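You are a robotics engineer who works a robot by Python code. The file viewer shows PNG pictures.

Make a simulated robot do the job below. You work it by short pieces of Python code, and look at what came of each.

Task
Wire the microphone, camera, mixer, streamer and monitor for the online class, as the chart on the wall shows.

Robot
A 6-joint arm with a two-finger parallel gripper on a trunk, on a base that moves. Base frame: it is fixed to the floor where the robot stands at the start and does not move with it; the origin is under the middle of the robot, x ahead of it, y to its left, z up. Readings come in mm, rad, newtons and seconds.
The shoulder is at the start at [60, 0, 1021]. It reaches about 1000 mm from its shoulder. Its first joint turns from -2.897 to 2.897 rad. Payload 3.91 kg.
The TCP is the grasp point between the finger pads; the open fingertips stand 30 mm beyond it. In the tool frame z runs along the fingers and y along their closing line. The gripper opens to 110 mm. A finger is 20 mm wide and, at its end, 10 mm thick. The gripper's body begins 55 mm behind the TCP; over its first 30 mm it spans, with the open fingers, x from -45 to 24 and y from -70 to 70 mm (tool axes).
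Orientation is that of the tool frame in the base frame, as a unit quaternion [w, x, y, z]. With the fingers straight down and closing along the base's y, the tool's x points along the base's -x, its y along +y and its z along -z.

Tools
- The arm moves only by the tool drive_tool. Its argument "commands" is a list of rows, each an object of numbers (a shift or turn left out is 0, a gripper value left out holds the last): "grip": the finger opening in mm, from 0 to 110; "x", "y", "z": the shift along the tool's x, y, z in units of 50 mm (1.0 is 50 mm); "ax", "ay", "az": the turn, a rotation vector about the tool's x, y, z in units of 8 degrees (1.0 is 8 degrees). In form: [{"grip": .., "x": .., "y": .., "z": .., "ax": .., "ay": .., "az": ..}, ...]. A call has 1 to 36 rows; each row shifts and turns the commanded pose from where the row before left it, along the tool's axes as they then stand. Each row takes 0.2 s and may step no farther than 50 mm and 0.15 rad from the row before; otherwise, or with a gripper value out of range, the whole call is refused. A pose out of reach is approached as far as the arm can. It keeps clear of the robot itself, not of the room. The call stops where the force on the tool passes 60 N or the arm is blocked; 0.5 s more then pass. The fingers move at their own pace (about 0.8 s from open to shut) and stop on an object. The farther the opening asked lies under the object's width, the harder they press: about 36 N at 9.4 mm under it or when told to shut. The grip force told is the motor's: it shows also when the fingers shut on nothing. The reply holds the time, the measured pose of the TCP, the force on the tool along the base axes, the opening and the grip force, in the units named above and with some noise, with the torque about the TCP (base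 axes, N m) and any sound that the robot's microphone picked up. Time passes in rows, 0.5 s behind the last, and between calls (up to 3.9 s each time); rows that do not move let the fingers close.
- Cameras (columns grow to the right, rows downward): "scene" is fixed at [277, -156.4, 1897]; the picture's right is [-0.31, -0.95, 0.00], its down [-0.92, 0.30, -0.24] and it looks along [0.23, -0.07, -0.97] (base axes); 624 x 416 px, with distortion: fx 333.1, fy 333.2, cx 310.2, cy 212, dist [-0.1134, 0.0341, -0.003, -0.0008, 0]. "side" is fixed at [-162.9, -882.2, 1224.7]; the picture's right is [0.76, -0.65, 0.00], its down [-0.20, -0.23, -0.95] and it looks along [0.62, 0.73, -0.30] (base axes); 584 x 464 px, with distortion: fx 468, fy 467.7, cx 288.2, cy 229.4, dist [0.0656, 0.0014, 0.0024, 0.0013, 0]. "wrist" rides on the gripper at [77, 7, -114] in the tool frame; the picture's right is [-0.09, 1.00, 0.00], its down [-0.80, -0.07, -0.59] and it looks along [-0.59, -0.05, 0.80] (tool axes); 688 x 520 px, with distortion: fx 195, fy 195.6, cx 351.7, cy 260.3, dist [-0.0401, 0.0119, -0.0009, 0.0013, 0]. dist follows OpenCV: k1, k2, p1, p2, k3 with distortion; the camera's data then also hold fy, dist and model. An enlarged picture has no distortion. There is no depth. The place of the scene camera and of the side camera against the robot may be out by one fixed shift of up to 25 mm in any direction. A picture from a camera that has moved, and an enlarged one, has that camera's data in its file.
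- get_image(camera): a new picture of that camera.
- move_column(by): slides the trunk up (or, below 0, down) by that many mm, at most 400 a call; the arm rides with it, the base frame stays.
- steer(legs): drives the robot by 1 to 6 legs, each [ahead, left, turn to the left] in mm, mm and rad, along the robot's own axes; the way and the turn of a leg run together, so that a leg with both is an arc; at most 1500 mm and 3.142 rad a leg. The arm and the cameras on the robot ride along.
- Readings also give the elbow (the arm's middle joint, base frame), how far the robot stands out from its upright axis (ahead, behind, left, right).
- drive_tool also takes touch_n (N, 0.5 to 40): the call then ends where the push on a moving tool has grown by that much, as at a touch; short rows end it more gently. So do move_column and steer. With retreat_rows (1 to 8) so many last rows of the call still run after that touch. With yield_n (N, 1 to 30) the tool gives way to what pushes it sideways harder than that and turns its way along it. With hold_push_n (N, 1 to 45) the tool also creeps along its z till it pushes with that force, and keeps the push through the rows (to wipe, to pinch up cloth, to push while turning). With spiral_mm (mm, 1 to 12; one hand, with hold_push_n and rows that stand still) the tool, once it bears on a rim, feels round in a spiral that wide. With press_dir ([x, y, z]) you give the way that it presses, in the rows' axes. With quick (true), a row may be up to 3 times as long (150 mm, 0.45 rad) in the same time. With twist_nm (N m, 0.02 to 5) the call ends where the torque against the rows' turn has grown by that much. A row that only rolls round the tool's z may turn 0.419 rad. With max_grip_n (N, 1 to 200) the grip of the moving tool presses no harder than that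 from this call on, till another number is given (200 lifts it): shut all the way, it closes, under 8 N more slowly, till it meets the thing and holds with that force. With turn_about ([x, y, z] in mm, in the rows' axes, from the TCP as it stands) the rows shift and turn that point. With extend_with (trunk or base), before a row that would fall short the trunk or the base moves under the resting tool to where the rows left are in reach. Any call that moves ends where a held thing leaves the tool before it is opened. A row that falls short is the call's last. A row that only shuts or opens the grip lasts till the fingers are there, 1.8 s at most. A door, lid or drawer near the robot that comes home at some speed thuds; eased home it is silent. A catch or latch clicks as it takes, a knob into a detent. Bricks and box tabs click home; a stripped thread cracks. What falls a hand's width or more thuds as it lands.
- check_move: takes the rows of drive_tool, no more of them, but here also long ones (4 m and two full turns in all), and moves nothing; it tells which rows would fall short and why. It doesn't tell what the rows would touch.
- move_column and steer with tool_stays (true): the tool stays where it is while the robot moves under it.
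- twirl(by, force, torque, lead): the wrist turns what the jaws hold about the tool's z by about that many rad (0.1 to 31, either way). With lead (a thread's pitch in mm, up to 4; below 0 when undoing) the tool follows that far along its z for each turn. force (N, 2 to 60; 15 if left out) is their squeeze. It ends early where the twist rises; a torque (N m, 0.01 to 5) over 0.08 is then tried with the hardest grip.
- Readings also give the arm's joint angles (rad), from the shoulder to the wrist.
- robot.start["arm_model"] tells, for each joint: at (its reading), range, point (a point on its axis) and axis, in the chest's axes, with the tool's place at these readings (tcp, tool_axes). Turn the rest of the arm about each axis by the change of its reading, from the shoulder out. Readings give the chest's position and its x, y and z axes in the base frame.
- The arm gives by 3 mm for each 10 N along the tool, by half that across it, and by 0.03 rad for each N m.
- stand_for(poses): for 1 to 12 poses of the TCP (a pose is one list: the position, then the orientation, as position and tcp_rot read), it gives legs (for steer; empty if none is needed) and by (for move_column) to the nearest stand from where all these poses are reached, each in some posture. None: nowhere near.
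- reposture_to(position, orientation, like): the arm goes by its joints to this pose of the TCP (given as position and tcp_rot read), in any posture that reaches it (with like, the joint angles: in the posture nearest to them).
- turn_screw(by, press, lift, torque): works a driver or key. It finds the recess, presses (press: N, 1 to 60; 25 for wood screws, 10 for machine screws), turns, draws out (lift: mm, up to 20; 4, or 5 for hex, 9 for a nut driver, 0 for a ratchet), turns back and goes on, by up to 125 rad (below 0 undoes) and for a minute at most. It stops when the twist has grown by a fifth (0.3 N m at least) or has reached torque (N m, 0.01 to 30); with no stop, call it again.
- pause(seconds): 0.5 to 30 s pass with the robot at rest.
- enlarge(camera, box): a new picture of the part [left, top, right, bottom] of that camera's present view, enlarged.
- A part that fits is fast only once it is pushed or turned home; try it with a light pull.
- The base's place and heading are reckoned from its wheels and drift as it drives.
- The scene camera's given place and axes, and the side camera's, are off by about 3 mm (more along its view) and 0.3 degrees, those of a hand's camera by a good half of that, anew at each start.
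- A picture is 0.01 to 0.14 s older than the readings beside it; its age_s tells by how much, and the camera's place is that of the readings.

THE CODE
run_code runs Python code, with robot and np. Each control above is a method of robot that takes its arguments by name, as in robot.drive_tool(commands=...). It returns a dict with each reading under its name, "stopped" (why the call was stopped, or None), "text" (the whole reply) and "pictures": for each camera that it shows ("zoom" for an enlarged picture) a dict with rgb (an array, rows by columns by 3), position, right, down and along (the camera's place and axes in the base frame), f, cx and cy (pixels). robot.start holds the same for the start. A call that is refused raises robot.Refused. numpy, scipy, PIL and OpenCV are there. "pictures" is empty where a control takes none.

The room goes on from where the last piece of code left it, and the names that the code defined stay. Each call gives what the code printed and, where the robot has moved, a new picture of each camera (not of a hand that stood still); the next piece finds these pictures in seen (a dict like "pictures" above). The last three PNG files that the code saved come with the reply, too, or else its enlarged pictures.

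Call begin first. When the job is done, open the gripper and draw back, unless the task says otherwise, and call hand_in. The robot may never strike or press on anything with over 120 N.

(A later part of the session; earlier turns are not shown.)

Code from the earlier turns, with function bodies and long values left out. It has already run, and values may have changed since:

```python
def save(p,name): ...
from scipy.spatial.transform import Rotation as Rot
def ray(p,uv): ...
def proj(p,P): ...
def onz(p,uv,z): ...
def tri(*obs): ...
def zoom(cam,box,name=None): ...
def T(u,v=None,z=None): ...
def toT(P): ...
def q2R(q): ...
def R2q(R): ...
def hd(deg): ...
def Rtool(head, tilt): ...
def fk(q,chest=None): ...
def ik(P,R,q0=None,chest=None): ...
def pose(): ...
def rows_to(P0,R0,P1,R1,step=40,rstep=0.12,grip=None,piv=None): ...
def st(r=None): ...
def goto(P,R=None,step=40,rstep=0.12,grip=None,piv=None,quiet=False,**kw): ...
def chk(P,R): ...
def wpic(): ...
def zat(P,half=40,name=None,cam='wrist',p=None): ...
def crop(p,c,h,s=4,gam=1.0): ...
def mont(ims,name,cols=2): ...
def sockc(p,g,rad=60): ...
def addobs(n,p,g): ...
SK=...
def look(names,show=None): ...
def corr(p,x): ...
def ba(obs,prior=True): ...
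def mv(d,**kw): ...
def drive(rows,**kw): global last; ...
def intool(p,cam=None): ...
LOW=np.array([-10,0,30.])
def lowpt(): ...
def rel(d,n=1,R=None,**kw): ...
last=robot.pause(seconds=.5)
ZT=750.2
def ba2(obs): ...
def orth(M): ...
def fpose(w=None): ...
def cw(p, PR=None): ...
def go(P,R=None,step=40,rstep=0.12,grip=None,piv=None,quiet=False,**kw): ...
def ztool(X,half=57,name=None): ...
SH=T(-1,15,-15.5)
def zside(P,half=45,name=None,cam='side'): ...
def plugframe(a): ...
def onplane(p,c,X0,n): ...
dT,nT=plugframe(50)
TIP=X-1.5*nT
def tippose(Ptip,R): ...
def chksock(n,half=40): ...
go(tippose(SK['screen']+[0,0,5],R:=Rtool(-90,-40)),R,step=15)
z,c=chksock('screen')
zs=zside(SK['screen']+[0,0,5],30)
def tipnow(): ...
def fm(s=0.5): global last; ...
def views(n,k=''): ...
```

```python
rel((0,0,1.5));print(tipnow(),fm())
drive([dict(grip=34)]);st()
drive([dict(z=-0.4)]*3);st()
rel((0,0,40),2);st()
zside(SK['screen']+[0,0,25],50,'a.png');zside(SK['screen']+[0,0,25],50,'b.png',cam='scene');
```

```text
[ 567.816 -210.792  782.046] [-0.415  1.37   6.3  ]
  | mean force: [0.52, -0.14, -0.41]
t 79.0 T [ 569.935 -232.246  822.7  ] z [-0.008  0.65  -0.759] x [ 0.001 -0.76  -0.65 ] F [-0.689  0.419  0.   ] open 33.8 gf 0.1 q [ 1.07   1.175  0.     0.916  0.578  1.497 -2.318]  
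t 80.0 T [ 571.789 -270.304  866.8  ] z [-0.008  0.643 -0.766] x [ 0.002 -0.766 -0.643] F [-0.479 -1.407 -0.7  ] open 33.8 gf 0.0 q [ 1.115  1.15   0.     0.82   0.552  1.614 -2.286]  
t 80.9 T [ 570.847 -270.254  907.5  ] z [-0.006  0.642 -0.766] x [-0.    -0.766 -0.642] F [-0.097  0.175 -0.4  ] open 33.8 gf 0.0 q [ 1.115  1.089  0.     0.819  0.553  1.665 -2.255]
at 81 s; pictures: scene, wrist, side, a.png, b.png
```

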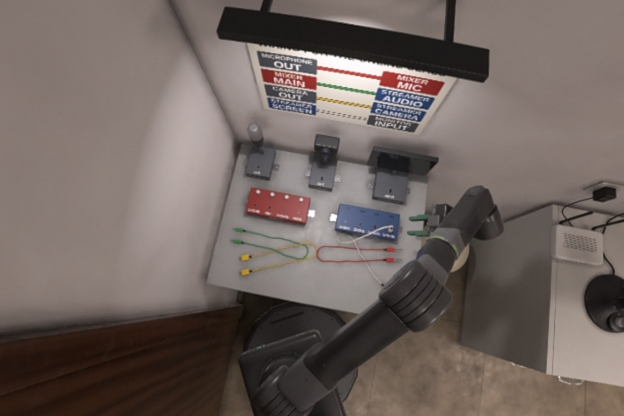

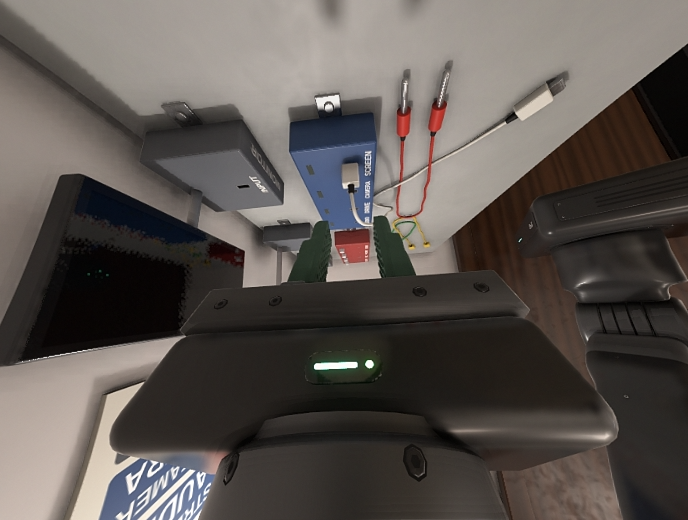

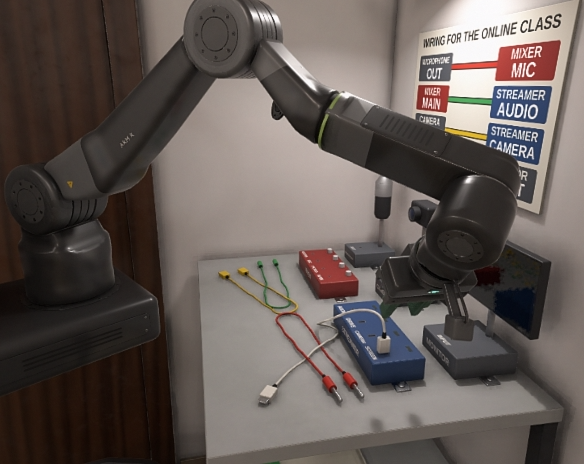

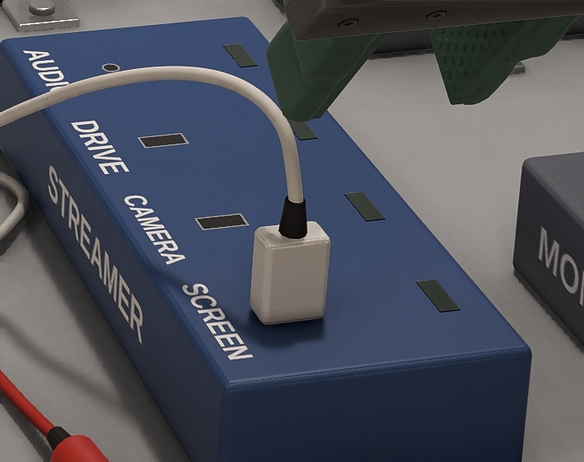

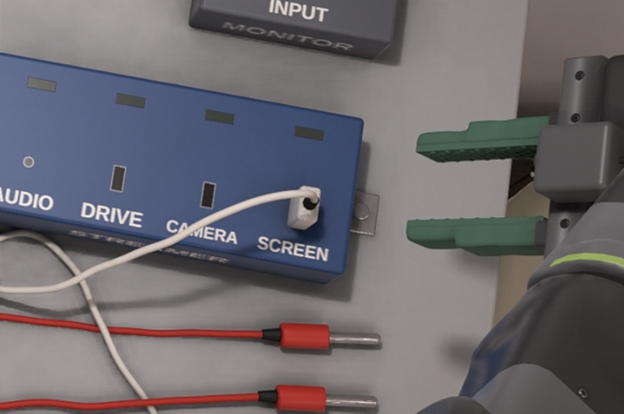

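```python
def pathq(poses,q0=None,piv=None,verbose=True):
    q=np.array(last['joint angles'] if q0 is None else q0,float);P0,R0=pose();out=[]
    piv=np.zeros(3) if piv is None else piv
    for P1,R1 in poses:
        rv=Rot.from_matrix(R0.T@R1).as_rotvec();A=P0+R0@piv;B=P1+R1@piv;qs=[]
        for s in np.linspace(0,1,16)[1:]:
            Ri=R0@Rot.from_rotvec(rv*s).as_matrix();q,e=ik(A+(B-A)*s-Ri@piv,Ri,q);qs.append(q)
        qs=np.array(qs);pts=toT(fk(q)[2][[3,5]]).round()
        if verbose: print('q',q.round(2),'min|q6| %.2f max|q6| %.2f max|q5| %.2f max|q7| %.2f maxq4 %.2f e %.1f'%(abs(qs[:,5]).min(),abs(qs[:,5]).max(),abs(qs[:,4]).max(),abs(qs[:,6]).max(),qs[:,3].max(),e),'elbow',pts[0],'wrist',pts[1])
        P0,R0=P1,R1
    return q
TIP=LOW+10*nT+27*dT
R=Rtool(180,-40)
G=tippose(SK['screen']+[0,0,-9.5],R)
pre=G-60*R[:,2]
pathq([(T(480,-260,930),R),(pre,R),(G,R),(G+[0,0,40],R),(tippose(SK['input']+[0,0,30],R),R),(tippose(SK['input']+[0,0,-10],R),R)])
print(toT(G),toT(pre))
```

```text
q [ 1.2   0.61  0.    1.67  1.01  0.5  -1.52] min|q6| 0.50 max|q6| 1.60 max|q5| 1.01 max|q7| 2.20 maxq4 1.67 e 0.0 elbow [ 214. -104. 1402.] wrist [ 348. -260. 1087.]
q [ 1.09  0.74  0.    1.69  1.3   0.38 -1.76] min|q6| 0.38 max|q6| 0.49 max|q5| 1.30 max|q7| 1.76 maxq4 1.69 e 0.0 elbow [ 264. -112. 1374.] wrist [ 380. -210. 1028.]
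q [ 1.06  0.88  0.    1.59  1.42  0.35 -1.85] min|q6| 0.35 max|q6| 0.38 max|q5| 1.42 max|q7| 1.85 maxq4 1.68 e 0.0 elbow [ 309. -130. 1334.] wrist [ 418. -210.  982.]
q [ 1.03  0.79  0.    1.6   1.22  0.35 -1.62] min|q6| 0.35 max|q6| 0.35 max|q5| 1.41 max|q7| 1.84 maxq4 1.60 e 0.0 elbow [ 287. -107. 1360.] wrist [ 418. -210. 1022.]
q [ 0.84  0.94  0.    1.29  0.73  0.32 -0.96] min|q6| 0.31 max|q6| 0.35 max|q5| 1.19 max|q7| 1.58 maxq4 1.58 e 0.0 elbow [ 355.  -75. 1315.] wrist [ 554. -195. 1021.]
q [ 0.85  1.01  0.    1.27  0.86  0.29 -1.11] min|q6| 0.29 max|q6| 0.32 max|q5| 0.86 max|q7| 1.11 maxq4 1.29 e 0.0 elbow [ 373.  -85. 1292.] wrist [ 554. -195.  981.]
[ 550.304 -209.722  824.749] [ 511.737 -209.722  870.711]
at 81 s; pictures: none, as the robot has not moved
```

```python
go(T(480,-260,930),R,grip=32);go(pre,R);go(G-35*R[:,2],R)
z=cw(ztool(TIP,57,'a.png'));zside(SK['screen']+[0,0,25],50,'b.png')
for X in [(0,0,0),(-9.2,6,0),(-9.2,-6,0),(-9.2,6,25),(-9.2,-6,25)]: print(X,proj(z,SK['screen']+T(X)))
```

```text
t 84.8 T [ 480.184 -261.094  928.8  ] z [ 0.645  0.005 -0.764] x [-0.764  0.003 -0.645] F [ 0.194 -0.35   0.3  ] open 31.9 gf 0.2 q [ 1.201  0.618  0.     1.665  1.023  0.511 -1.525]  
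t 86.5 T [ 510.914 -209.012  869.6  ] z [ 0.645 -0.004 -0.764] x [-0.764  0.003 -0.645] F [-0.438 -0.242  0.   ] open 31.9 gf 0.2 q [ 1.096  0.737  0.     1.695  1.328  0.375 -1.778]  
t 87.2 T [ 529.297 -210.842  852.8  ] z [ 0.638  0.001 -0.77 ] x [-0.77  -0.004 -0.638] F [-0.797 -0.212  0.2  ] open 31.9 gf 0.1 q [ 1.072  0.794  0.     1.642  1.319  0.361 -1.763]  
(0, 0, 0) [353.692 226.9  ]
(-9.2, 6, 0) [388.82  190.846]
(-9.2, -6, 0) [310.767 198.011]
(-9.2, 6, 25) [400.366 340.812]
(-9.2, -6, 25) [319.527 347.72 ]
at 87 s; pictures: scene, wrist, side, a.png, b.png
```

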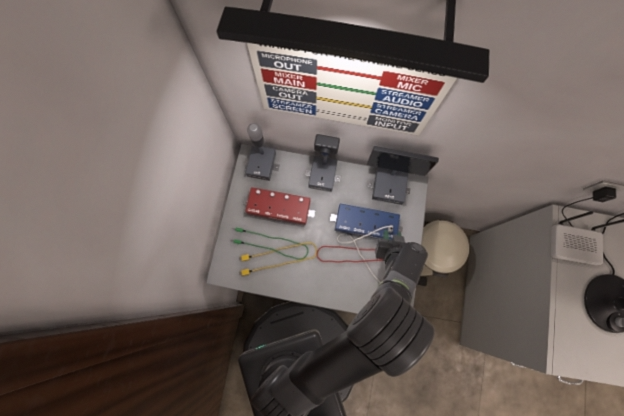

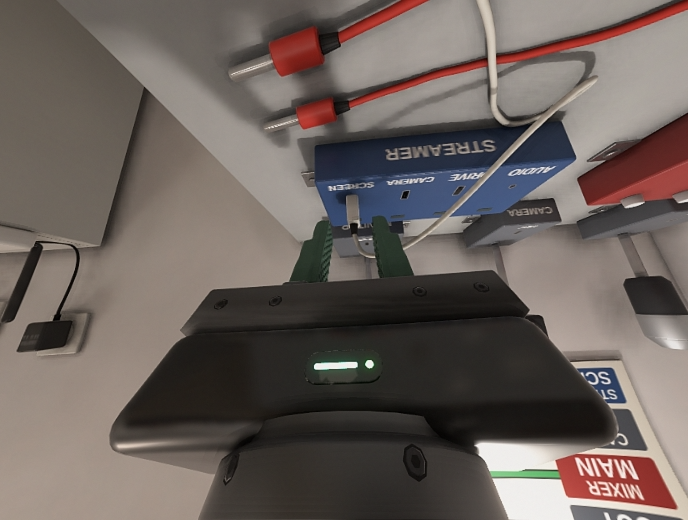

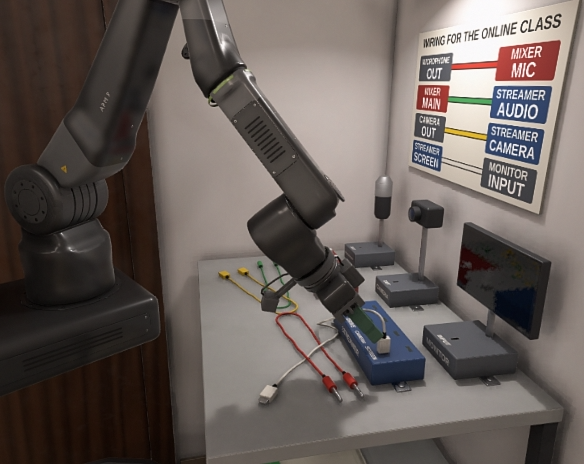

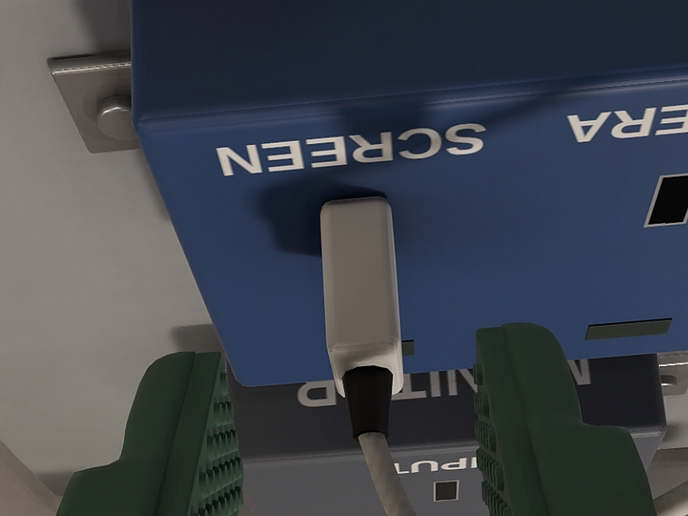

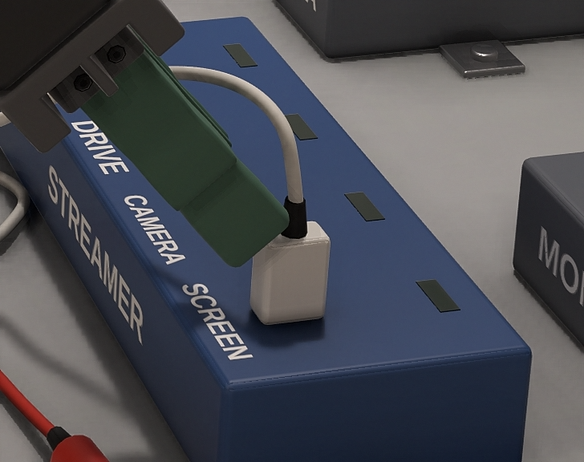

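```python
P,Rn=fpose();d=toT(G-P);d[1]=(toT(G)[1]+0.7)-toT(P)[1];print(d)
go(P+T(d),R,step=8,touch_n=6)
drive([dict(grip=16)]);drive([dict(grip=8.5)]);print(fm(),last['opening'],last['grip_force'])
drive([dict(grip=0)]);print(fm(),last['opening'],last['grip_force'],tipnow())
z0=ztool(TIP,57,'a.png');zside(SK['screen']+[0,0,15],35,'b.png');
```

```text
[ 21.84    1.63  -28.236]
t 88.9 T [ 551.299 -209.299  824.7  ] z [ 0.644  0.002 -0.765] x [-0.765 -0.001 -0.644] F [-0.253 -0.369 -1.   ] open 31.9 gf 0.0 q [ 1.056  0.878  0.     1.585  1.415  0.349 -1.848]  
  | mean force: [0.01, 0.08, -0.04]
  | mean force: [-0.41, -0.79, 0.25]
[-1.462 -2.523  2.6  ] 10.4 10.6
  | mean force: [-2.03, -1.05, 2.16]
[-1.102 -2.552  1.5  ] 9.8 32.7 [ 568.026 -209.751  782.608]
at 92 s; pictures: scene, wrist, side, a.png, b.png
```

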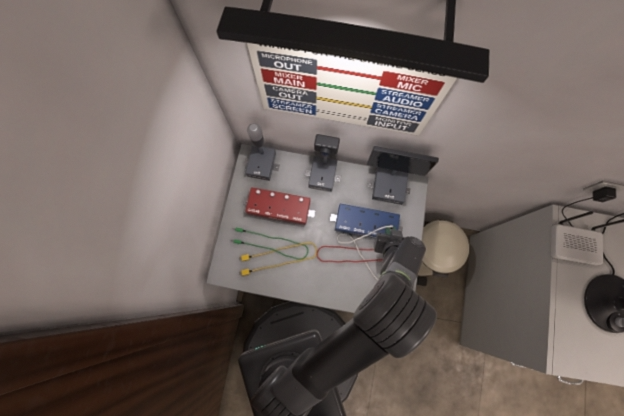

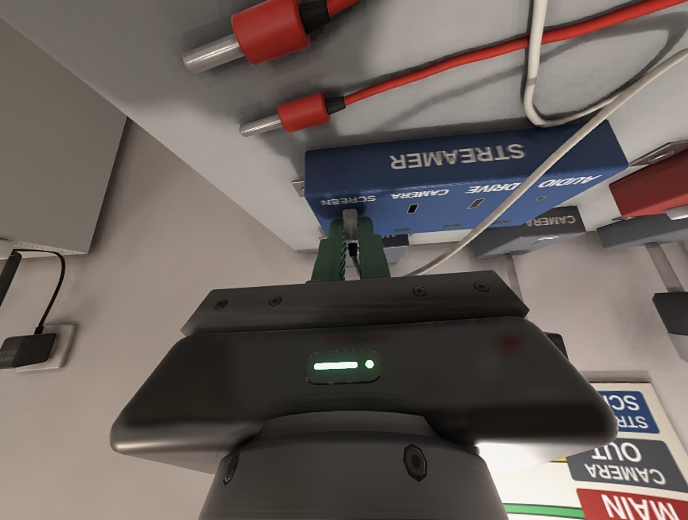

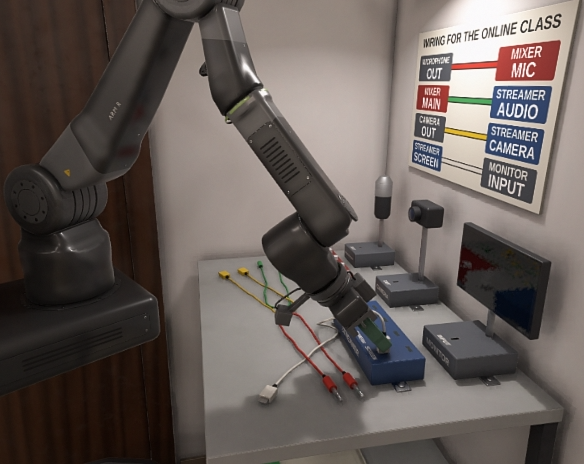

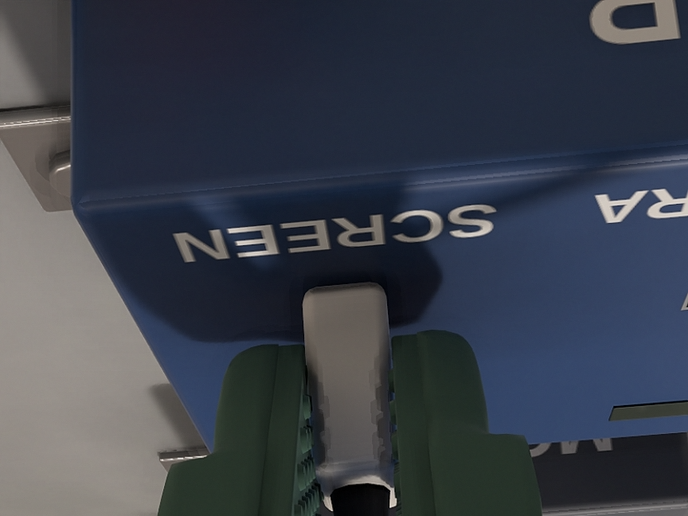

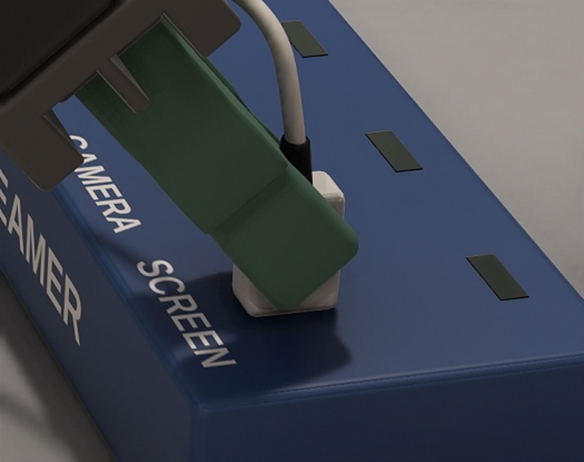

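```python
Pg,Rg=fpose();TIP=Rg.T@(SK['screen']+[0,0,-9]-Pg);print(TIP,LOW+10*nT+27*dT)
rel((-0.1,-0.3,0))
for i in range(12):
    rel((0,0,1.5),2,touch_n=20);F=fm();t=tipnow();print(t,F,toT(last['moment']))
    if F[2]<-20 or t[2]>793:break
views('screen');
```

```text
[16.198  0.03  44.458] [15.016  0.    44.255]
[ 566.797 -209.989  781.221] [-1.918 -2.318 -1.3  ] [-0.098  0.094 -0.04 ]
[ 567.015 -210.009  781.473] [-2.199 -2.016 -3.7  ] [-0.095  0.13  -0.04 ]
[ 567.593 -209.988  781.495] [-1.715 -2.891 -7.3  ] [-0.098  0.197 -0.04 ]
[ 567.286 -209.44   784.879] [-0.013 -1.836 -9.1  ] [-0.069  0.145 -0.06 ]
  | heard: pop
[ 568.03  -209.289  789.657] [-1.406 -3.863 -0.1  ] [-0.163  0.047 -0.04 ]
[ 568.317 -210.065  790.695] [ 0.581 -1.05   0.9  ] [-0.044 -0.024 -0.04 ]
[ 567.554 -209.451  791.218] [1.156 0.182 1.4  ] [ 0.02   0.046 -0.03 ]
[ 566.901 -209.688  792.62 ] [-0.534 -0.067 -0.7  ] [-0.018  0.013  0.   ]
[ 567.467 -210.678  793.116] [0.311 0.058 0.3  ] [-0.026 -0.015  0.02 ]
at 104 s; pictures: scene, wrist, side, a.png
```

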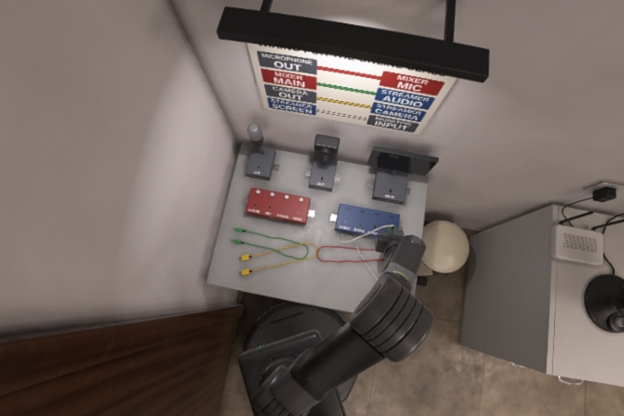

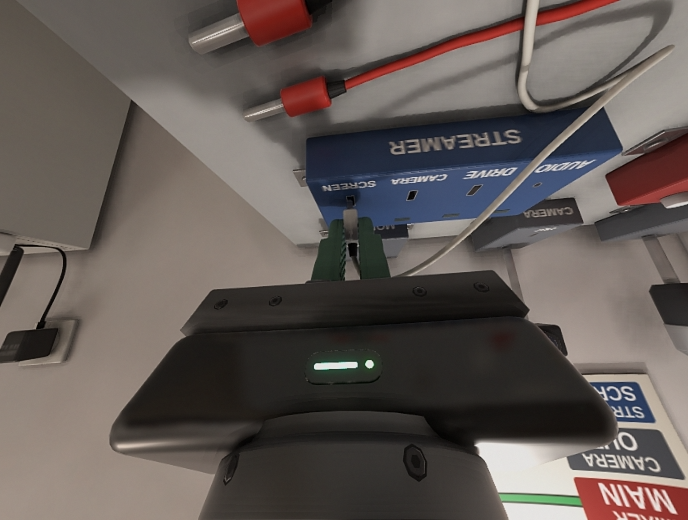

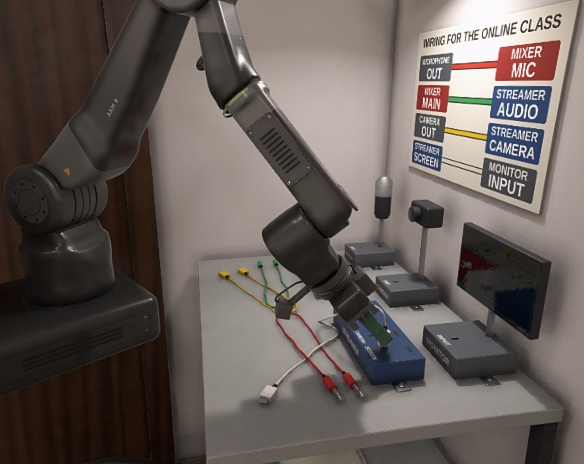

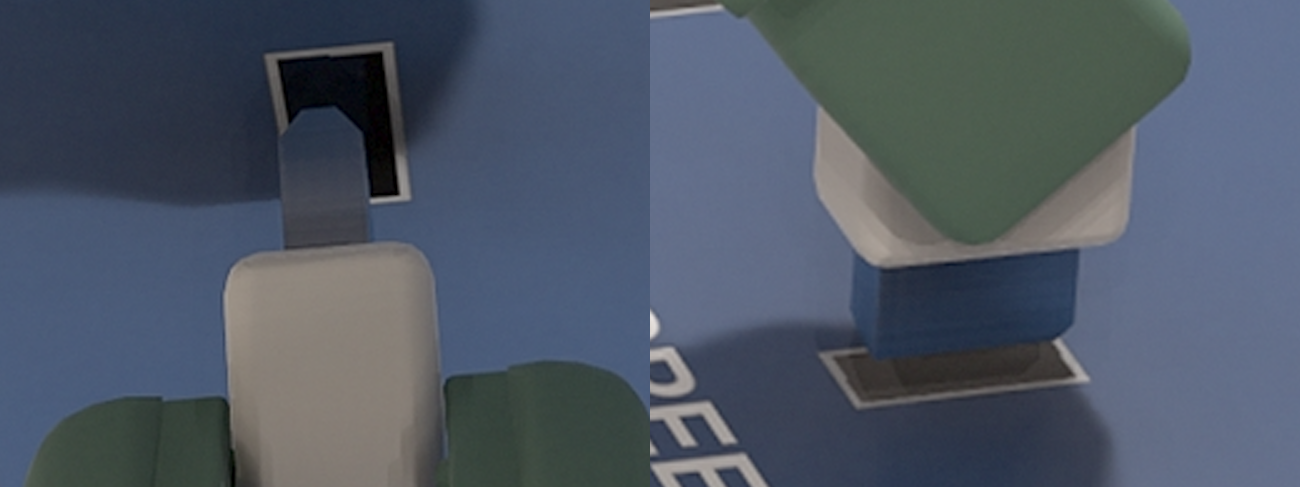

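```python
go(tippose(SK['screen']+[0,0,30],R),R,step=20)
go(tippose(SK['input']+[0,0,30],R),R,step=20)
z=cw(ztool(TIP+10*dT,57,'b.png'));c=sockc(z,proj(z,SK['input']));print(proj(z,SK['input']),c)
go(tippose(SK['input']+[0,0,4],R),R,step=10)
print(tipnow());z,zs=views('input')
```

```text
t 104.6 T [ 550.341 -207.772  867.4  ] z [ 0.647 -0.    -0.762] x [-0.762  0.003 -0.647] F [ 0.311  0.058 -0.7  ] open 9.8 gf 32.6 q [ 1.03   0.782  0.     1.604  1.232  0.349 -1.627]  
t 106.7 T [ 689.464 -194.011  863.7  ] z [ 0.643  0.007 -0.766] x [-0.766 -0.004 -0.643] F [-0.184  0.127  0.8  ] open 9.8 gf 32.2 q [ 0.836  0.944  0.     1.279  0.73   0.33  -0.965]  
[326.438 138.742] [336.493 141.701]
t 108.3 T [ 687.291 -197.727  837.2  ] z [ 0.642  0.004 -0.767] x [-0.767  0.002 -0.642] F [-0.089 -1.078  0.2  ] open 9.8 gf 32.5 q [ 0.845  0.988  0.     1.269  0.801  0.304 -1.038]  
[ 703.154 -196.759  793.899]
at 108 s; pictures: scene, wrist, side, b.png, a.png
```

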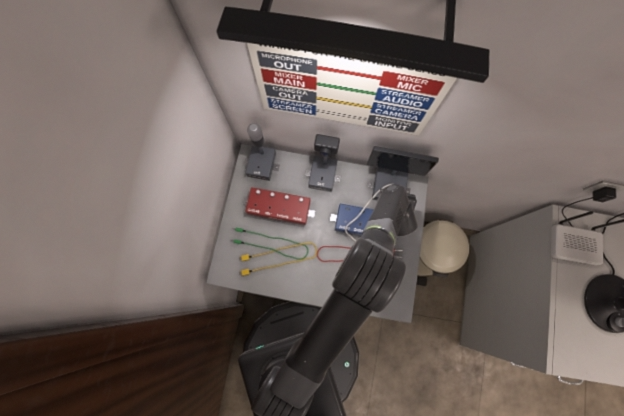

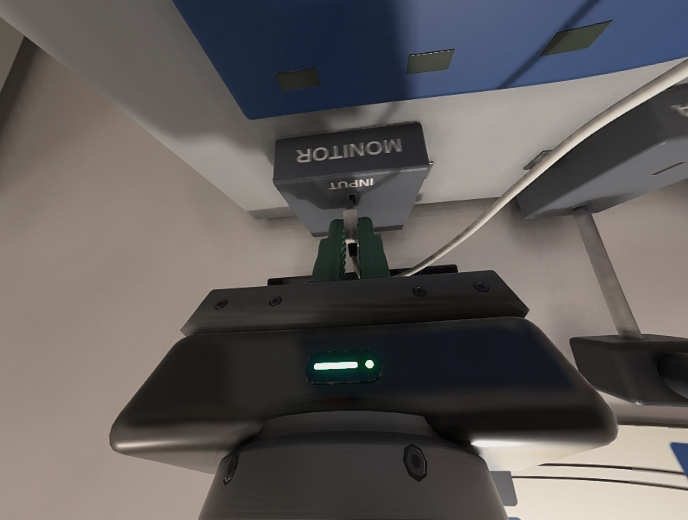

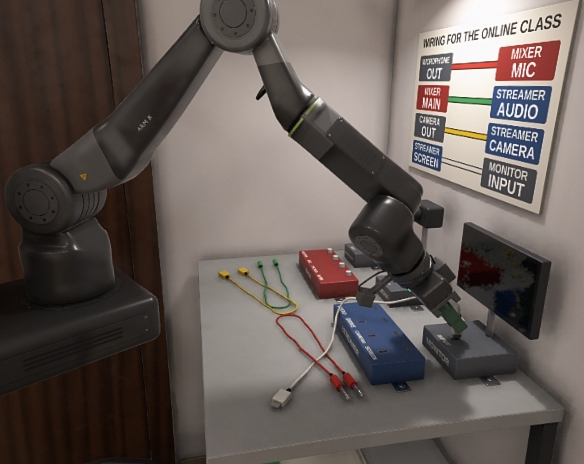

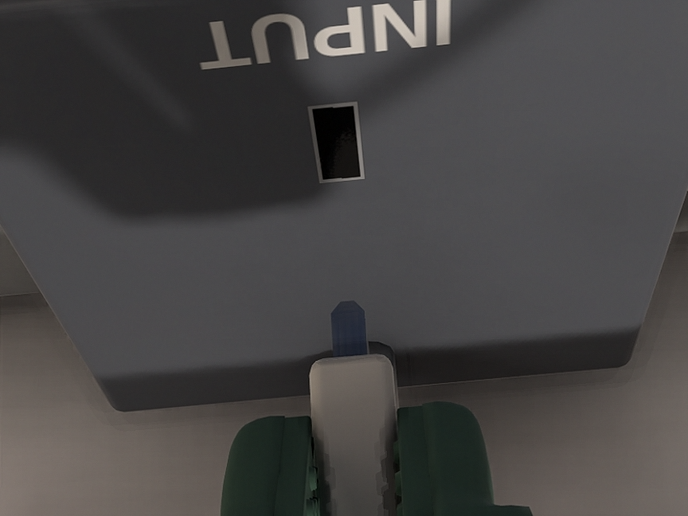

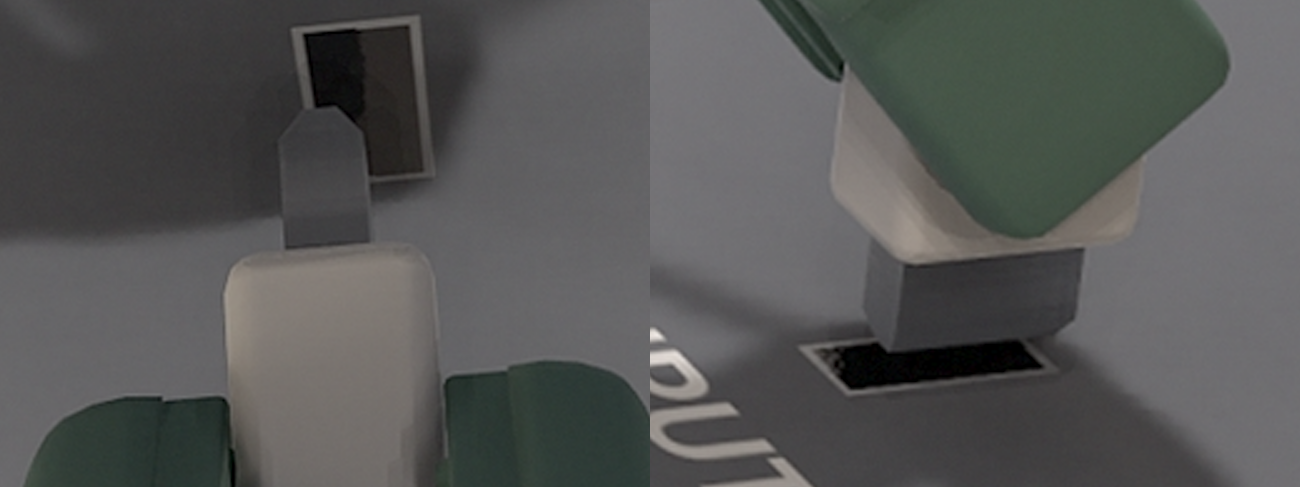

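```python
VW={}
def views(n,k='',cam='side',gam=.7):
    PR=fpose();z=cw(ztool(TIP,57),PR);zs=zside(SK[n]+[0,0,5],30,cam=cam)
    zs=dict(zs);zs['position']=np.array(zs['position'])+SH
    c1=proj(intool(z),TIP)+[0,30];c2=np.array([zs['rgb'].shape[1]/2,zs['rgb'].shape[0]/2-20.])
    VW.update(z=z,zs=zs,c1=c1,c2=c2,n=n)
    mont([crop(z,c1,130,2.5,gam),crop(zs,c2,130,2.5,gam)],'a%s.png'%k,2);return z,zs
def unm(px):
    x,y=px
    if x<650: return VW['z'],np.array([x/2.5+VW['c1'][0]-130,y/2.5+VW['c1'][1]-97.5])
    return VW['zs'],np.array([(x-650)/2.5+VW['c2'][0]-130,y/2.5+VW['c2'][1]-97.5])
def vline(a,b):
    A=[];B=[]
    for px in (a,b):
        o,d=ray(*unm(px));nn=np.array([-d[1],d[0]]);A.append(nn);B.append(nn@o[:2])
    return toT(np.r_[np.linalg.solve(A,B),0])
def offs(sw,pw,ss,ps):
    d=vline(sw,ss)-vline(pw,ps);print('move by',d);return d
views('input')
d=offs((363,101),(324,150),(928,363),(971,310))
rel(d);print(tipnow());views('input');
```

```text
move by [-1.324  2.382  0.   ]
[ 702.114 -193.629  793.819]
at 109 s; pictures: scene, wrist, side, a.png
```

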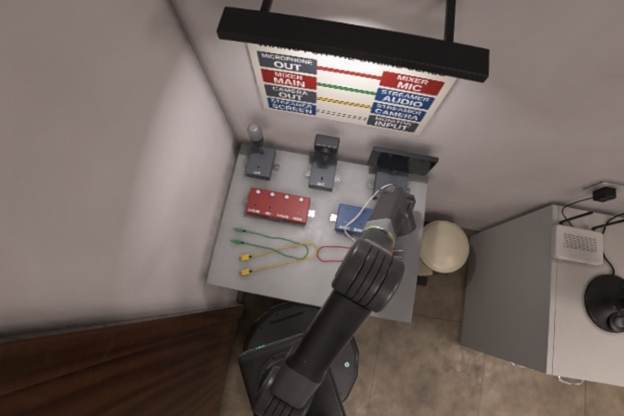

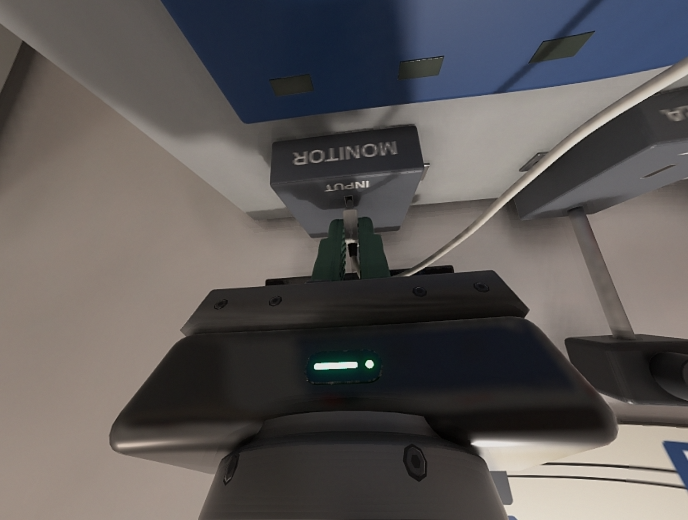

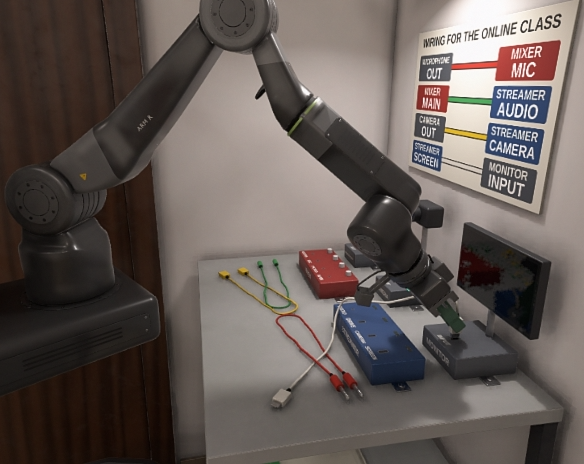

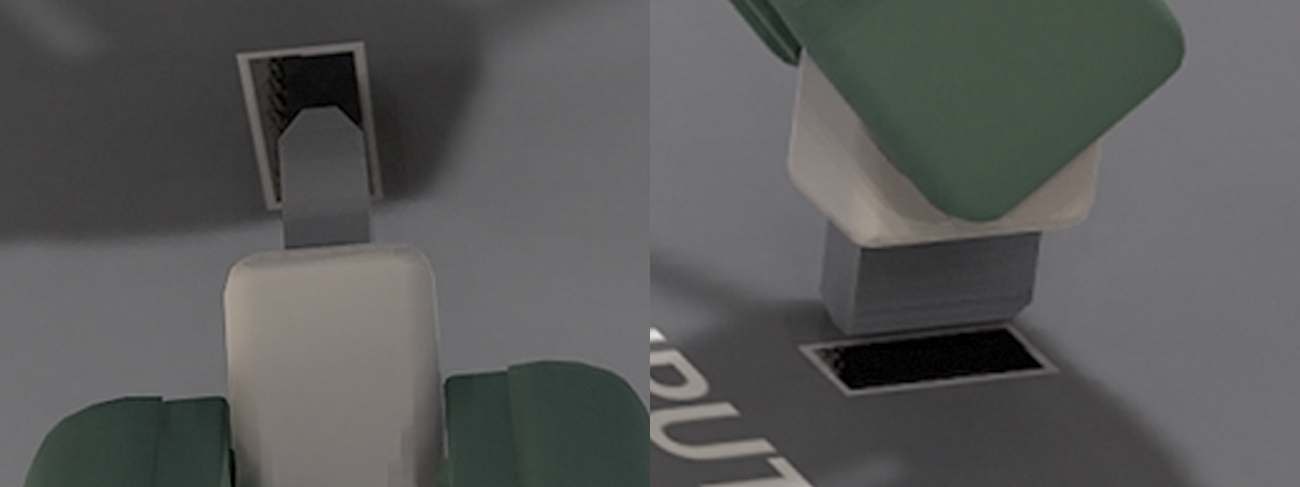

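```python
d=offs((310,126),(324,150),(928,360),(929,290));rel(d)
def push(n,depth=9,fmax=17,maxsteps=16,step=1.2):
    snapped=False
    for i in range(maxsteps):
        F=toT(last['contact_force']);lat=np.clip(F[:2]*0.08,-.3,.3)*(np.abs(F[:2])>1.5)
        rel((lat[0],lat[1],-step),2,touch_n=20);snapped|='snap' in last['text'] or 'click' in last['text']
        F=fm();snapped|='snap' in last['text'];t=tipnow();print(t,F,toT(last['moment']))
        if F[2]>fmax:break
    return snapped
rel((0,0,-8),16,touch_n=4);print(tipnow(),fm())
if tipnow()[2]<789.3: print(push('input'))
views('input');
```

```text
move by [ 0.138 -0.678  0.   ]
  | stopped in row 16: the force on the tool changed by as much as was asked; the commanded pose now lies on the row's line, as far along as the tool got
[ 701.821 -194.777  788.732] [ 0.207  1.486 -0.4  ]
[ 701.938 -194.262  788.75 ] [0.89  3.349 1.7  ] [ 0.166 -0.114  0.09 ]
[ 702.131 -194.497  789.1  ] [-1.674  3.645  3.6  ] [ 0.159 -0.061  0.08 ]
[ 701.768 -194.298  788.175] [0.047 4.254 5.4  ] [ 0.13  -0.111  0.07 ]
[ 702.24  -193.955  787.002] [-0.246  3.75   6.8  ] [ 0.185 -0.149  0.1  ]
[ 702.147 -194.183  786.87 ] [1.48  2.076 7.3  ] [ 0.09  -0.225  0.04 ]
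[ 701.759 -194.962  785.861] [0.665 2.31  9.1  ] [ 0.094 -0.211  0.03 ]
[ 702.    -194.755  784.472] [0.022 1.612 7.6  ] [ 0.089 -0.099  0.02 ]
  | heard: snap
[ 701.932 -194.158  782.722] [0.907 1.873 7.1  ] [ 0.053 -0.199  0.04 ]
[ 702.654 -194.81   781.992] [2.081 1.609 9.7  ] [ 0.026 -0.191  0.   ]
[ 702.185 -194.817  781.562] [-0.609  1.72  10.1  ] [ 0.061 -0.069  0.02 ]
[ 702.188 -195.073  781.175] [ 1.071  1.164 11.7  ] [-0.005 -0.197  0.02 ]
[ 702.133 -195.041  781.489] [-0.747  0.73  16.1  ] [ 0.021 -0.183  0.02 ]
[ 702.297 -194.69   781.816] [-2.346  2.588 19.6  ] [ 0.046 -0.146  0.06 ]
True
at 129 s; pictures: scene, wrist, side, a.png
```

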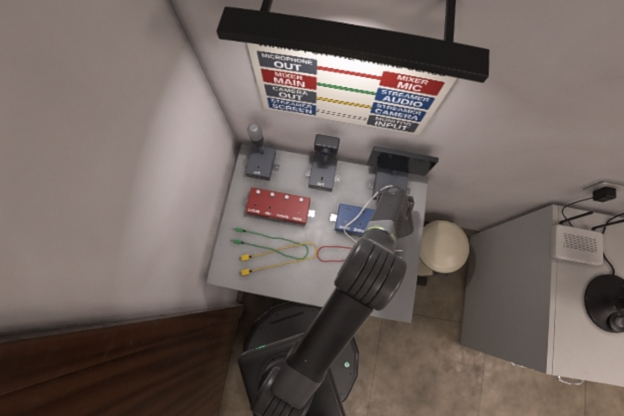

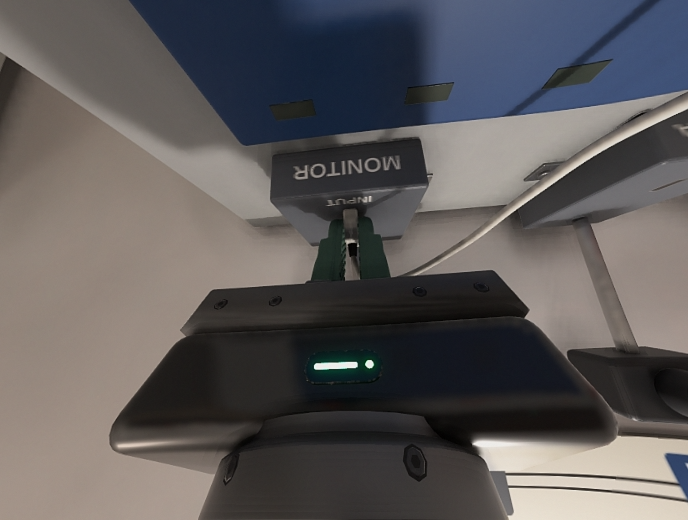

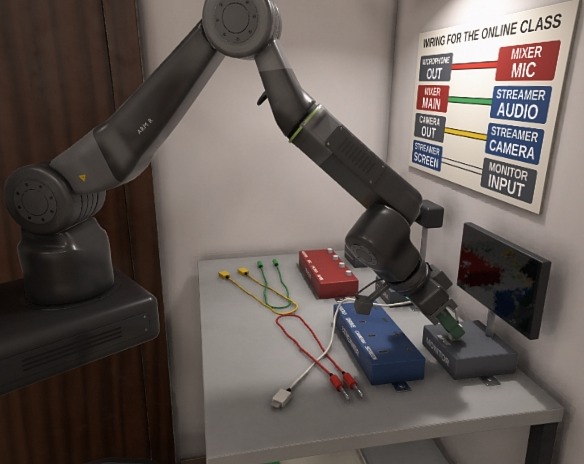

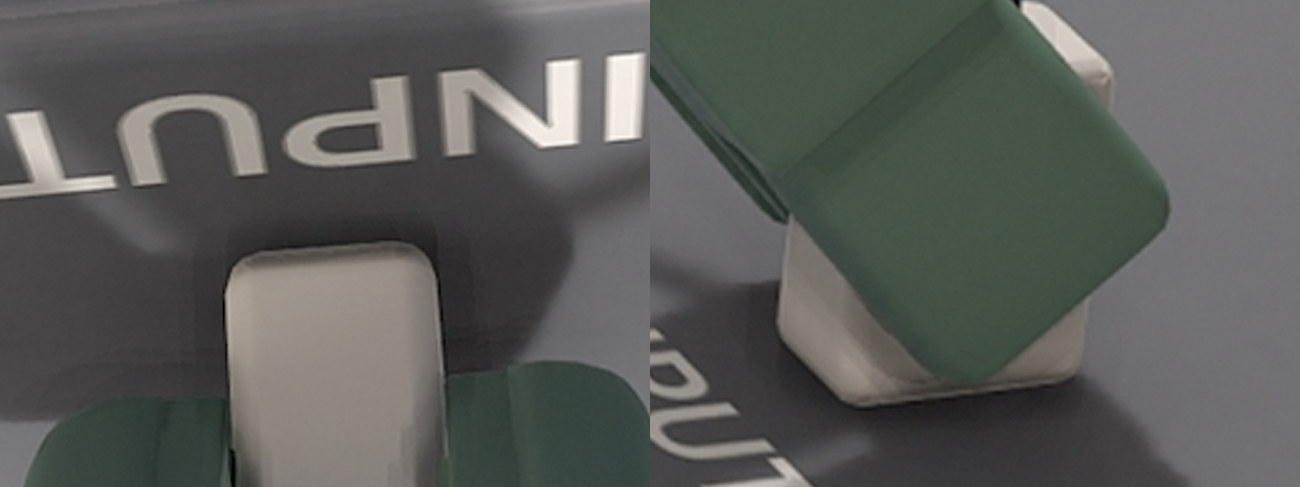

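```python
def release(op=30,back=60):
    F=toT(last['contact_force']);rel((0,0,max(0,F[2]-3)*0.3));print(fm())
    drive([dict(grip=op)]);drive([dict(z=-back/50/4)]*4);st()
release()
rel((-20,0,60),3)
go(T(450,-190,940),Rtool(180,0));go(T(460,-130,900),Rtool(-90,36),grip=110)
w=cw(wpic());zat(T(440,-200,755),90,'a.png',p=w);zoom('side',[250,270,500,430],'b.png');
```

```text
[-0.229  2.273  9.5  ]
  | mean force: [0.0, -0.21, -0.11]
t 132.0 T [ 646.662 -192.66   866.8  ] z [ 0.643  0.003 -0.766] x [-0.766  0.001 -0.643] F [-0.341 -0.417 -0.3  ] open 29.6 gf 0.1 q [ 0.873  0.88   0.     1.393  0.878  0.309 -1.138]  
t 134.7 T [ 451.479 -188.749  939.5  ] z [ 0.002 -0.008 -1.   ] x [-1.     0.002 -0.002] F [ 0.389  0.33  -0.4  ] open 29.6 gf 0.1 q [ 0.859  0.583  0.     1.656 -0.009  0.895 -0.346]  
t 137.9 T [ 460.668 -129.954  899.8  ] z [-0.007 -0.587 -0.809] x [ 0.007 -0.809  0.587] F [-0.486 -0.155  0.2  ] open 109.8 gf 0.0 q [ 0.511  0.695  0.     1.963 -0.997  0.773 -0.742]
at 138 s; pictures: scene, wrist, side, a.png, b.png
```

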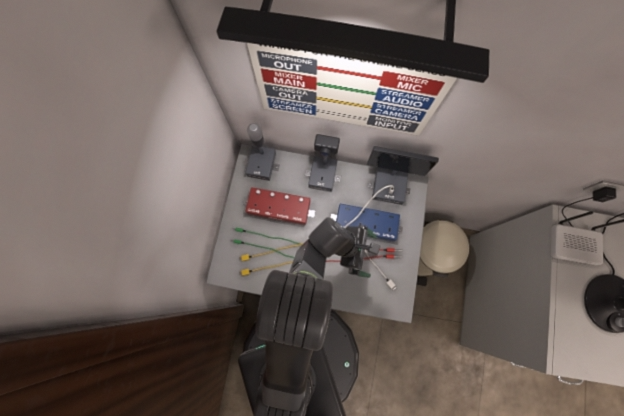

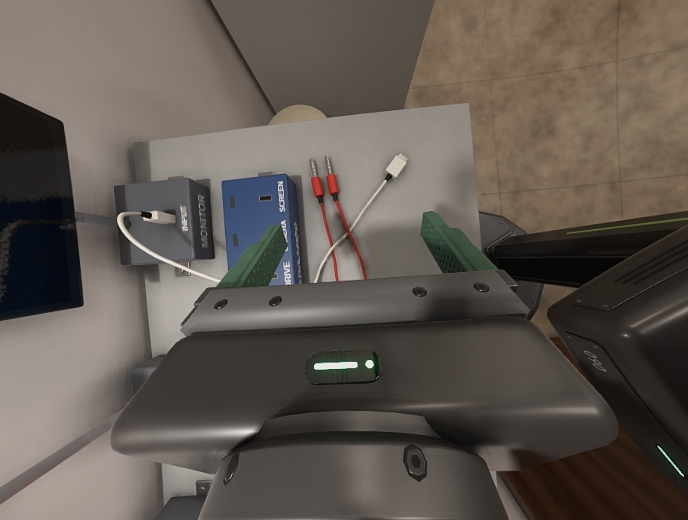

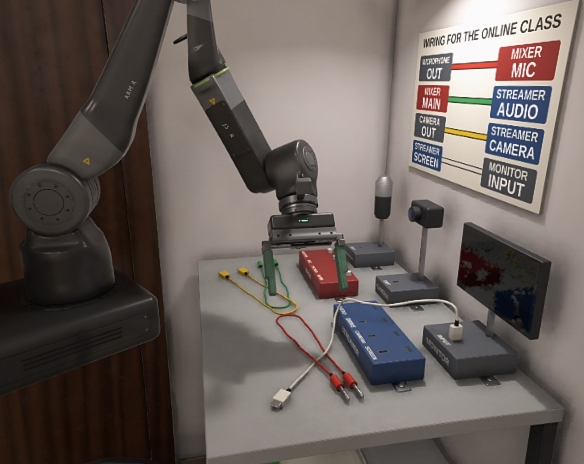

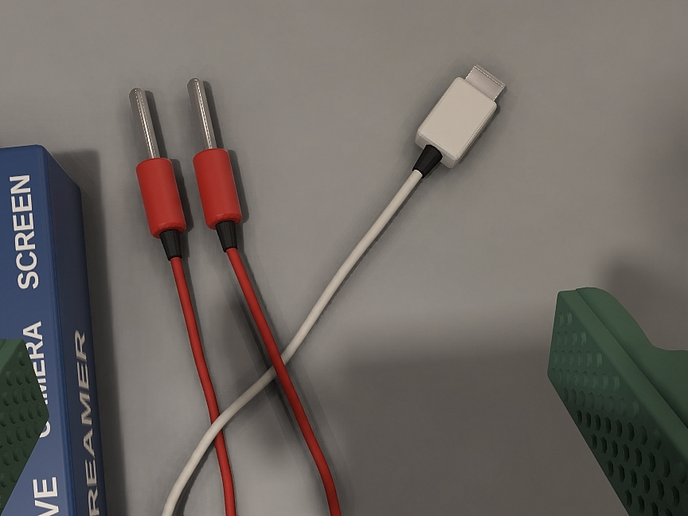

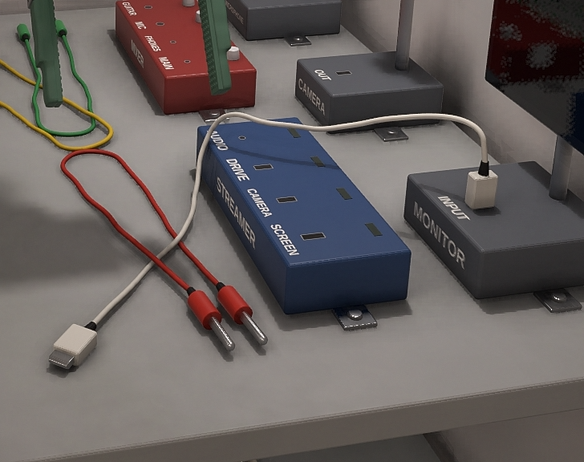

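```python
z=cw(zat(T(440,-200,755),90,None,p=w))
def axis(z,pf,pr,h):
    a=toT(onz(z,pf,h));b=toT(onz(z,pr,h));d=a-b;hh=np.degrees(np.arctan2(d[1],d[0]));print('front',a,'rear',b,'head',hh,'len',np.linalg.norm(d));return a,b,hh
a,b,h=axis(z,(194,79),(227,235),ZT+6.5);axis(z,(135,89),(170,243),ZT+6.5)
R=Rtool(h,0);END=np.array([0,0,30.])
C=T(a[0],a[1],ZT+30)-13*hd(h)
go(C-R@END+[0,0,30],R,grip=12);go(C-R@END,R)
z=cw(ztool((0,0,45),57,'a.png'))
```

```text
front [ 491.891 -273.712  756.7  ] rear [ 484.051 -213.484  756.7  ] head -82.58312288475322 len 60.73547482346358
front [ 514.79  -272.207  756.7  ] rear [ 506.1   -212.458  756.7  ] head -81.72426317303002 len 60.377113280973035
t 139.7 T [ 489.007 -259.071  837.1  ] z [ 0.007  0.001 -1.   ] x [ 0.128 -0.992  0.   ] F [ 0.233 -0.214 -0.4  ] open 11.2 gf 0.1 q [ 0.965  0.88   0.     1.482  0.005  0.773 -2.162]  
t 140.4 T [ 490.664 -261.24   811.9  ] z [-0.004  0.    -1.   ] x [ 0.128 -0.992 -0.001] F [-0.33   0.389  0.3  ] open 11.2 gf 0.1 q [ 0.965  0.934  0.     1.473 -0.002  0.737 -2.157]
at 140 s; pictures: scene, wrist, side, a.png
```

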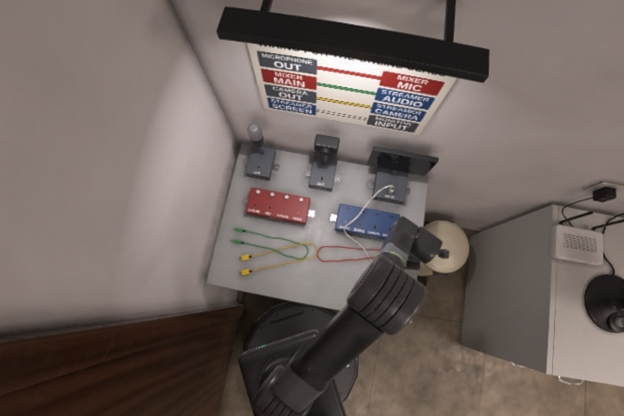

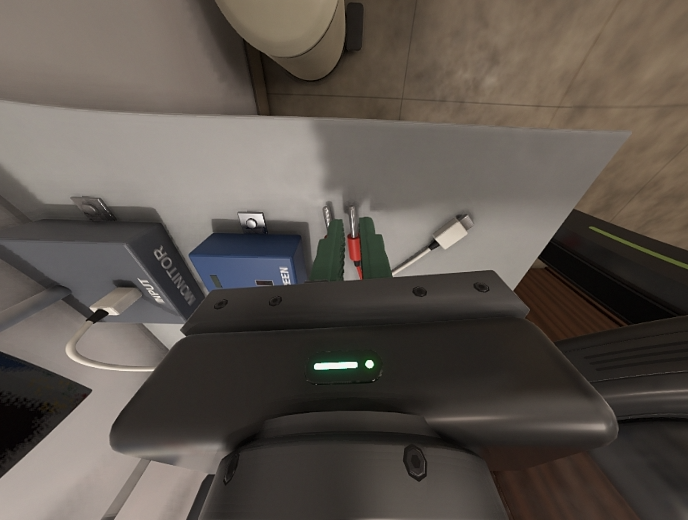

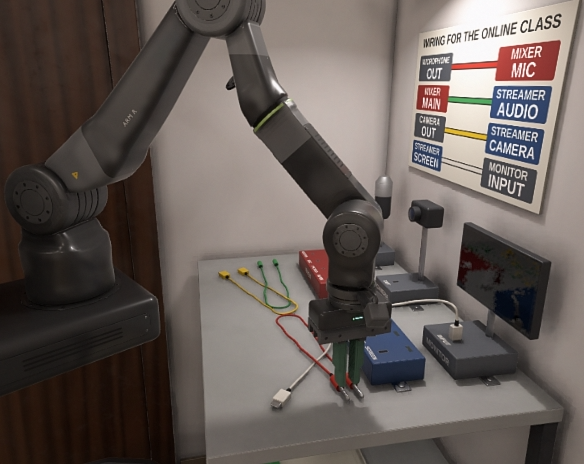

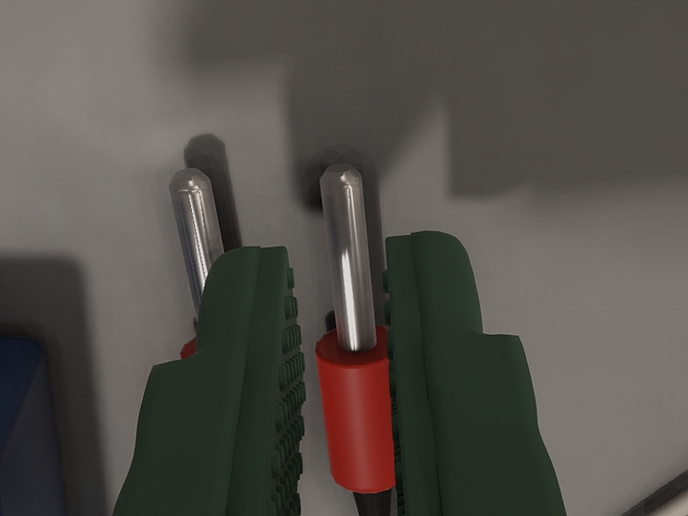

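```python
a,b,h=axis(z,(341,166),(357,345),ZT+6);a1=toT(onz(z,(188,170),ZT+6.5));print(a1)
C=T(b[0],b[1],ZT+12)+14*hd(h);R=Rtool(h,0)
go(C-R@END,R,step=10)
rel((0,0,-15),20,touch_n=2);P,_=fpose();print(toT(P+R@END))
if toT(P+R@END)[2]<752.5:
    rel((0,0,1.3));drive([dict(grip=0)]);drive([{},{}]);st()
    rel((0,0,35),3);st()
ztool((0,0,30),57,'a.png');
```

```text
front [ 490.346 -271.497  756.2  ] rear [ 486.685 -241.09   756.2  ] head -83.13412858137812 len 30.62601976948767
[ 513.169 -270.382  756.7  ]
t 141.5 T [ 489.722 -255.818  792.1  ] z [-0.005 -0.002 -1.   ] x [ 0.128 -0.992  0.001] F [-0.65   0.555  0.2  ] open 11.2 gf 0.0 q [ 0.956  0.965  0.     1.484 -0.003  0.693 -2.147]  
  | stopped in row 20: the force on the tool changed by as much as was asked; the commanded pose now lies on the row's line, as far along as the tool got
[ 489.772 -255.983  750.618]
  | mean force: [-0.09, 0.37, 0.12]
  | mean force: [0.32, -0.33, -0.06]
t 147.5 T [ 489.354 -255.565  781.6  ] z [-0.003  0.004 -1.   ] x [ 0.121 -0.993 -0.004] F [ 0.436 -0.788 -0.5  ] open 4.7 gf 35.8 q [ 0.958  0.986  0.     1.482 -0.002  0.675 -2.14 ]  
t 148.6 T [ 490.089 -257.101  815.7  ] z [-0.003  0.004 -1.   ] x [ 0.121 -0.993 -0.004] F [ 0.64  -0.331 -0.7  ] open 4.7 gf 35.9 q [ 0.958  0.922  0.     1.48  -0.002  0.742 -2.14 ]
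at 149 s; pictures: scene, wrist, side, a.png
```

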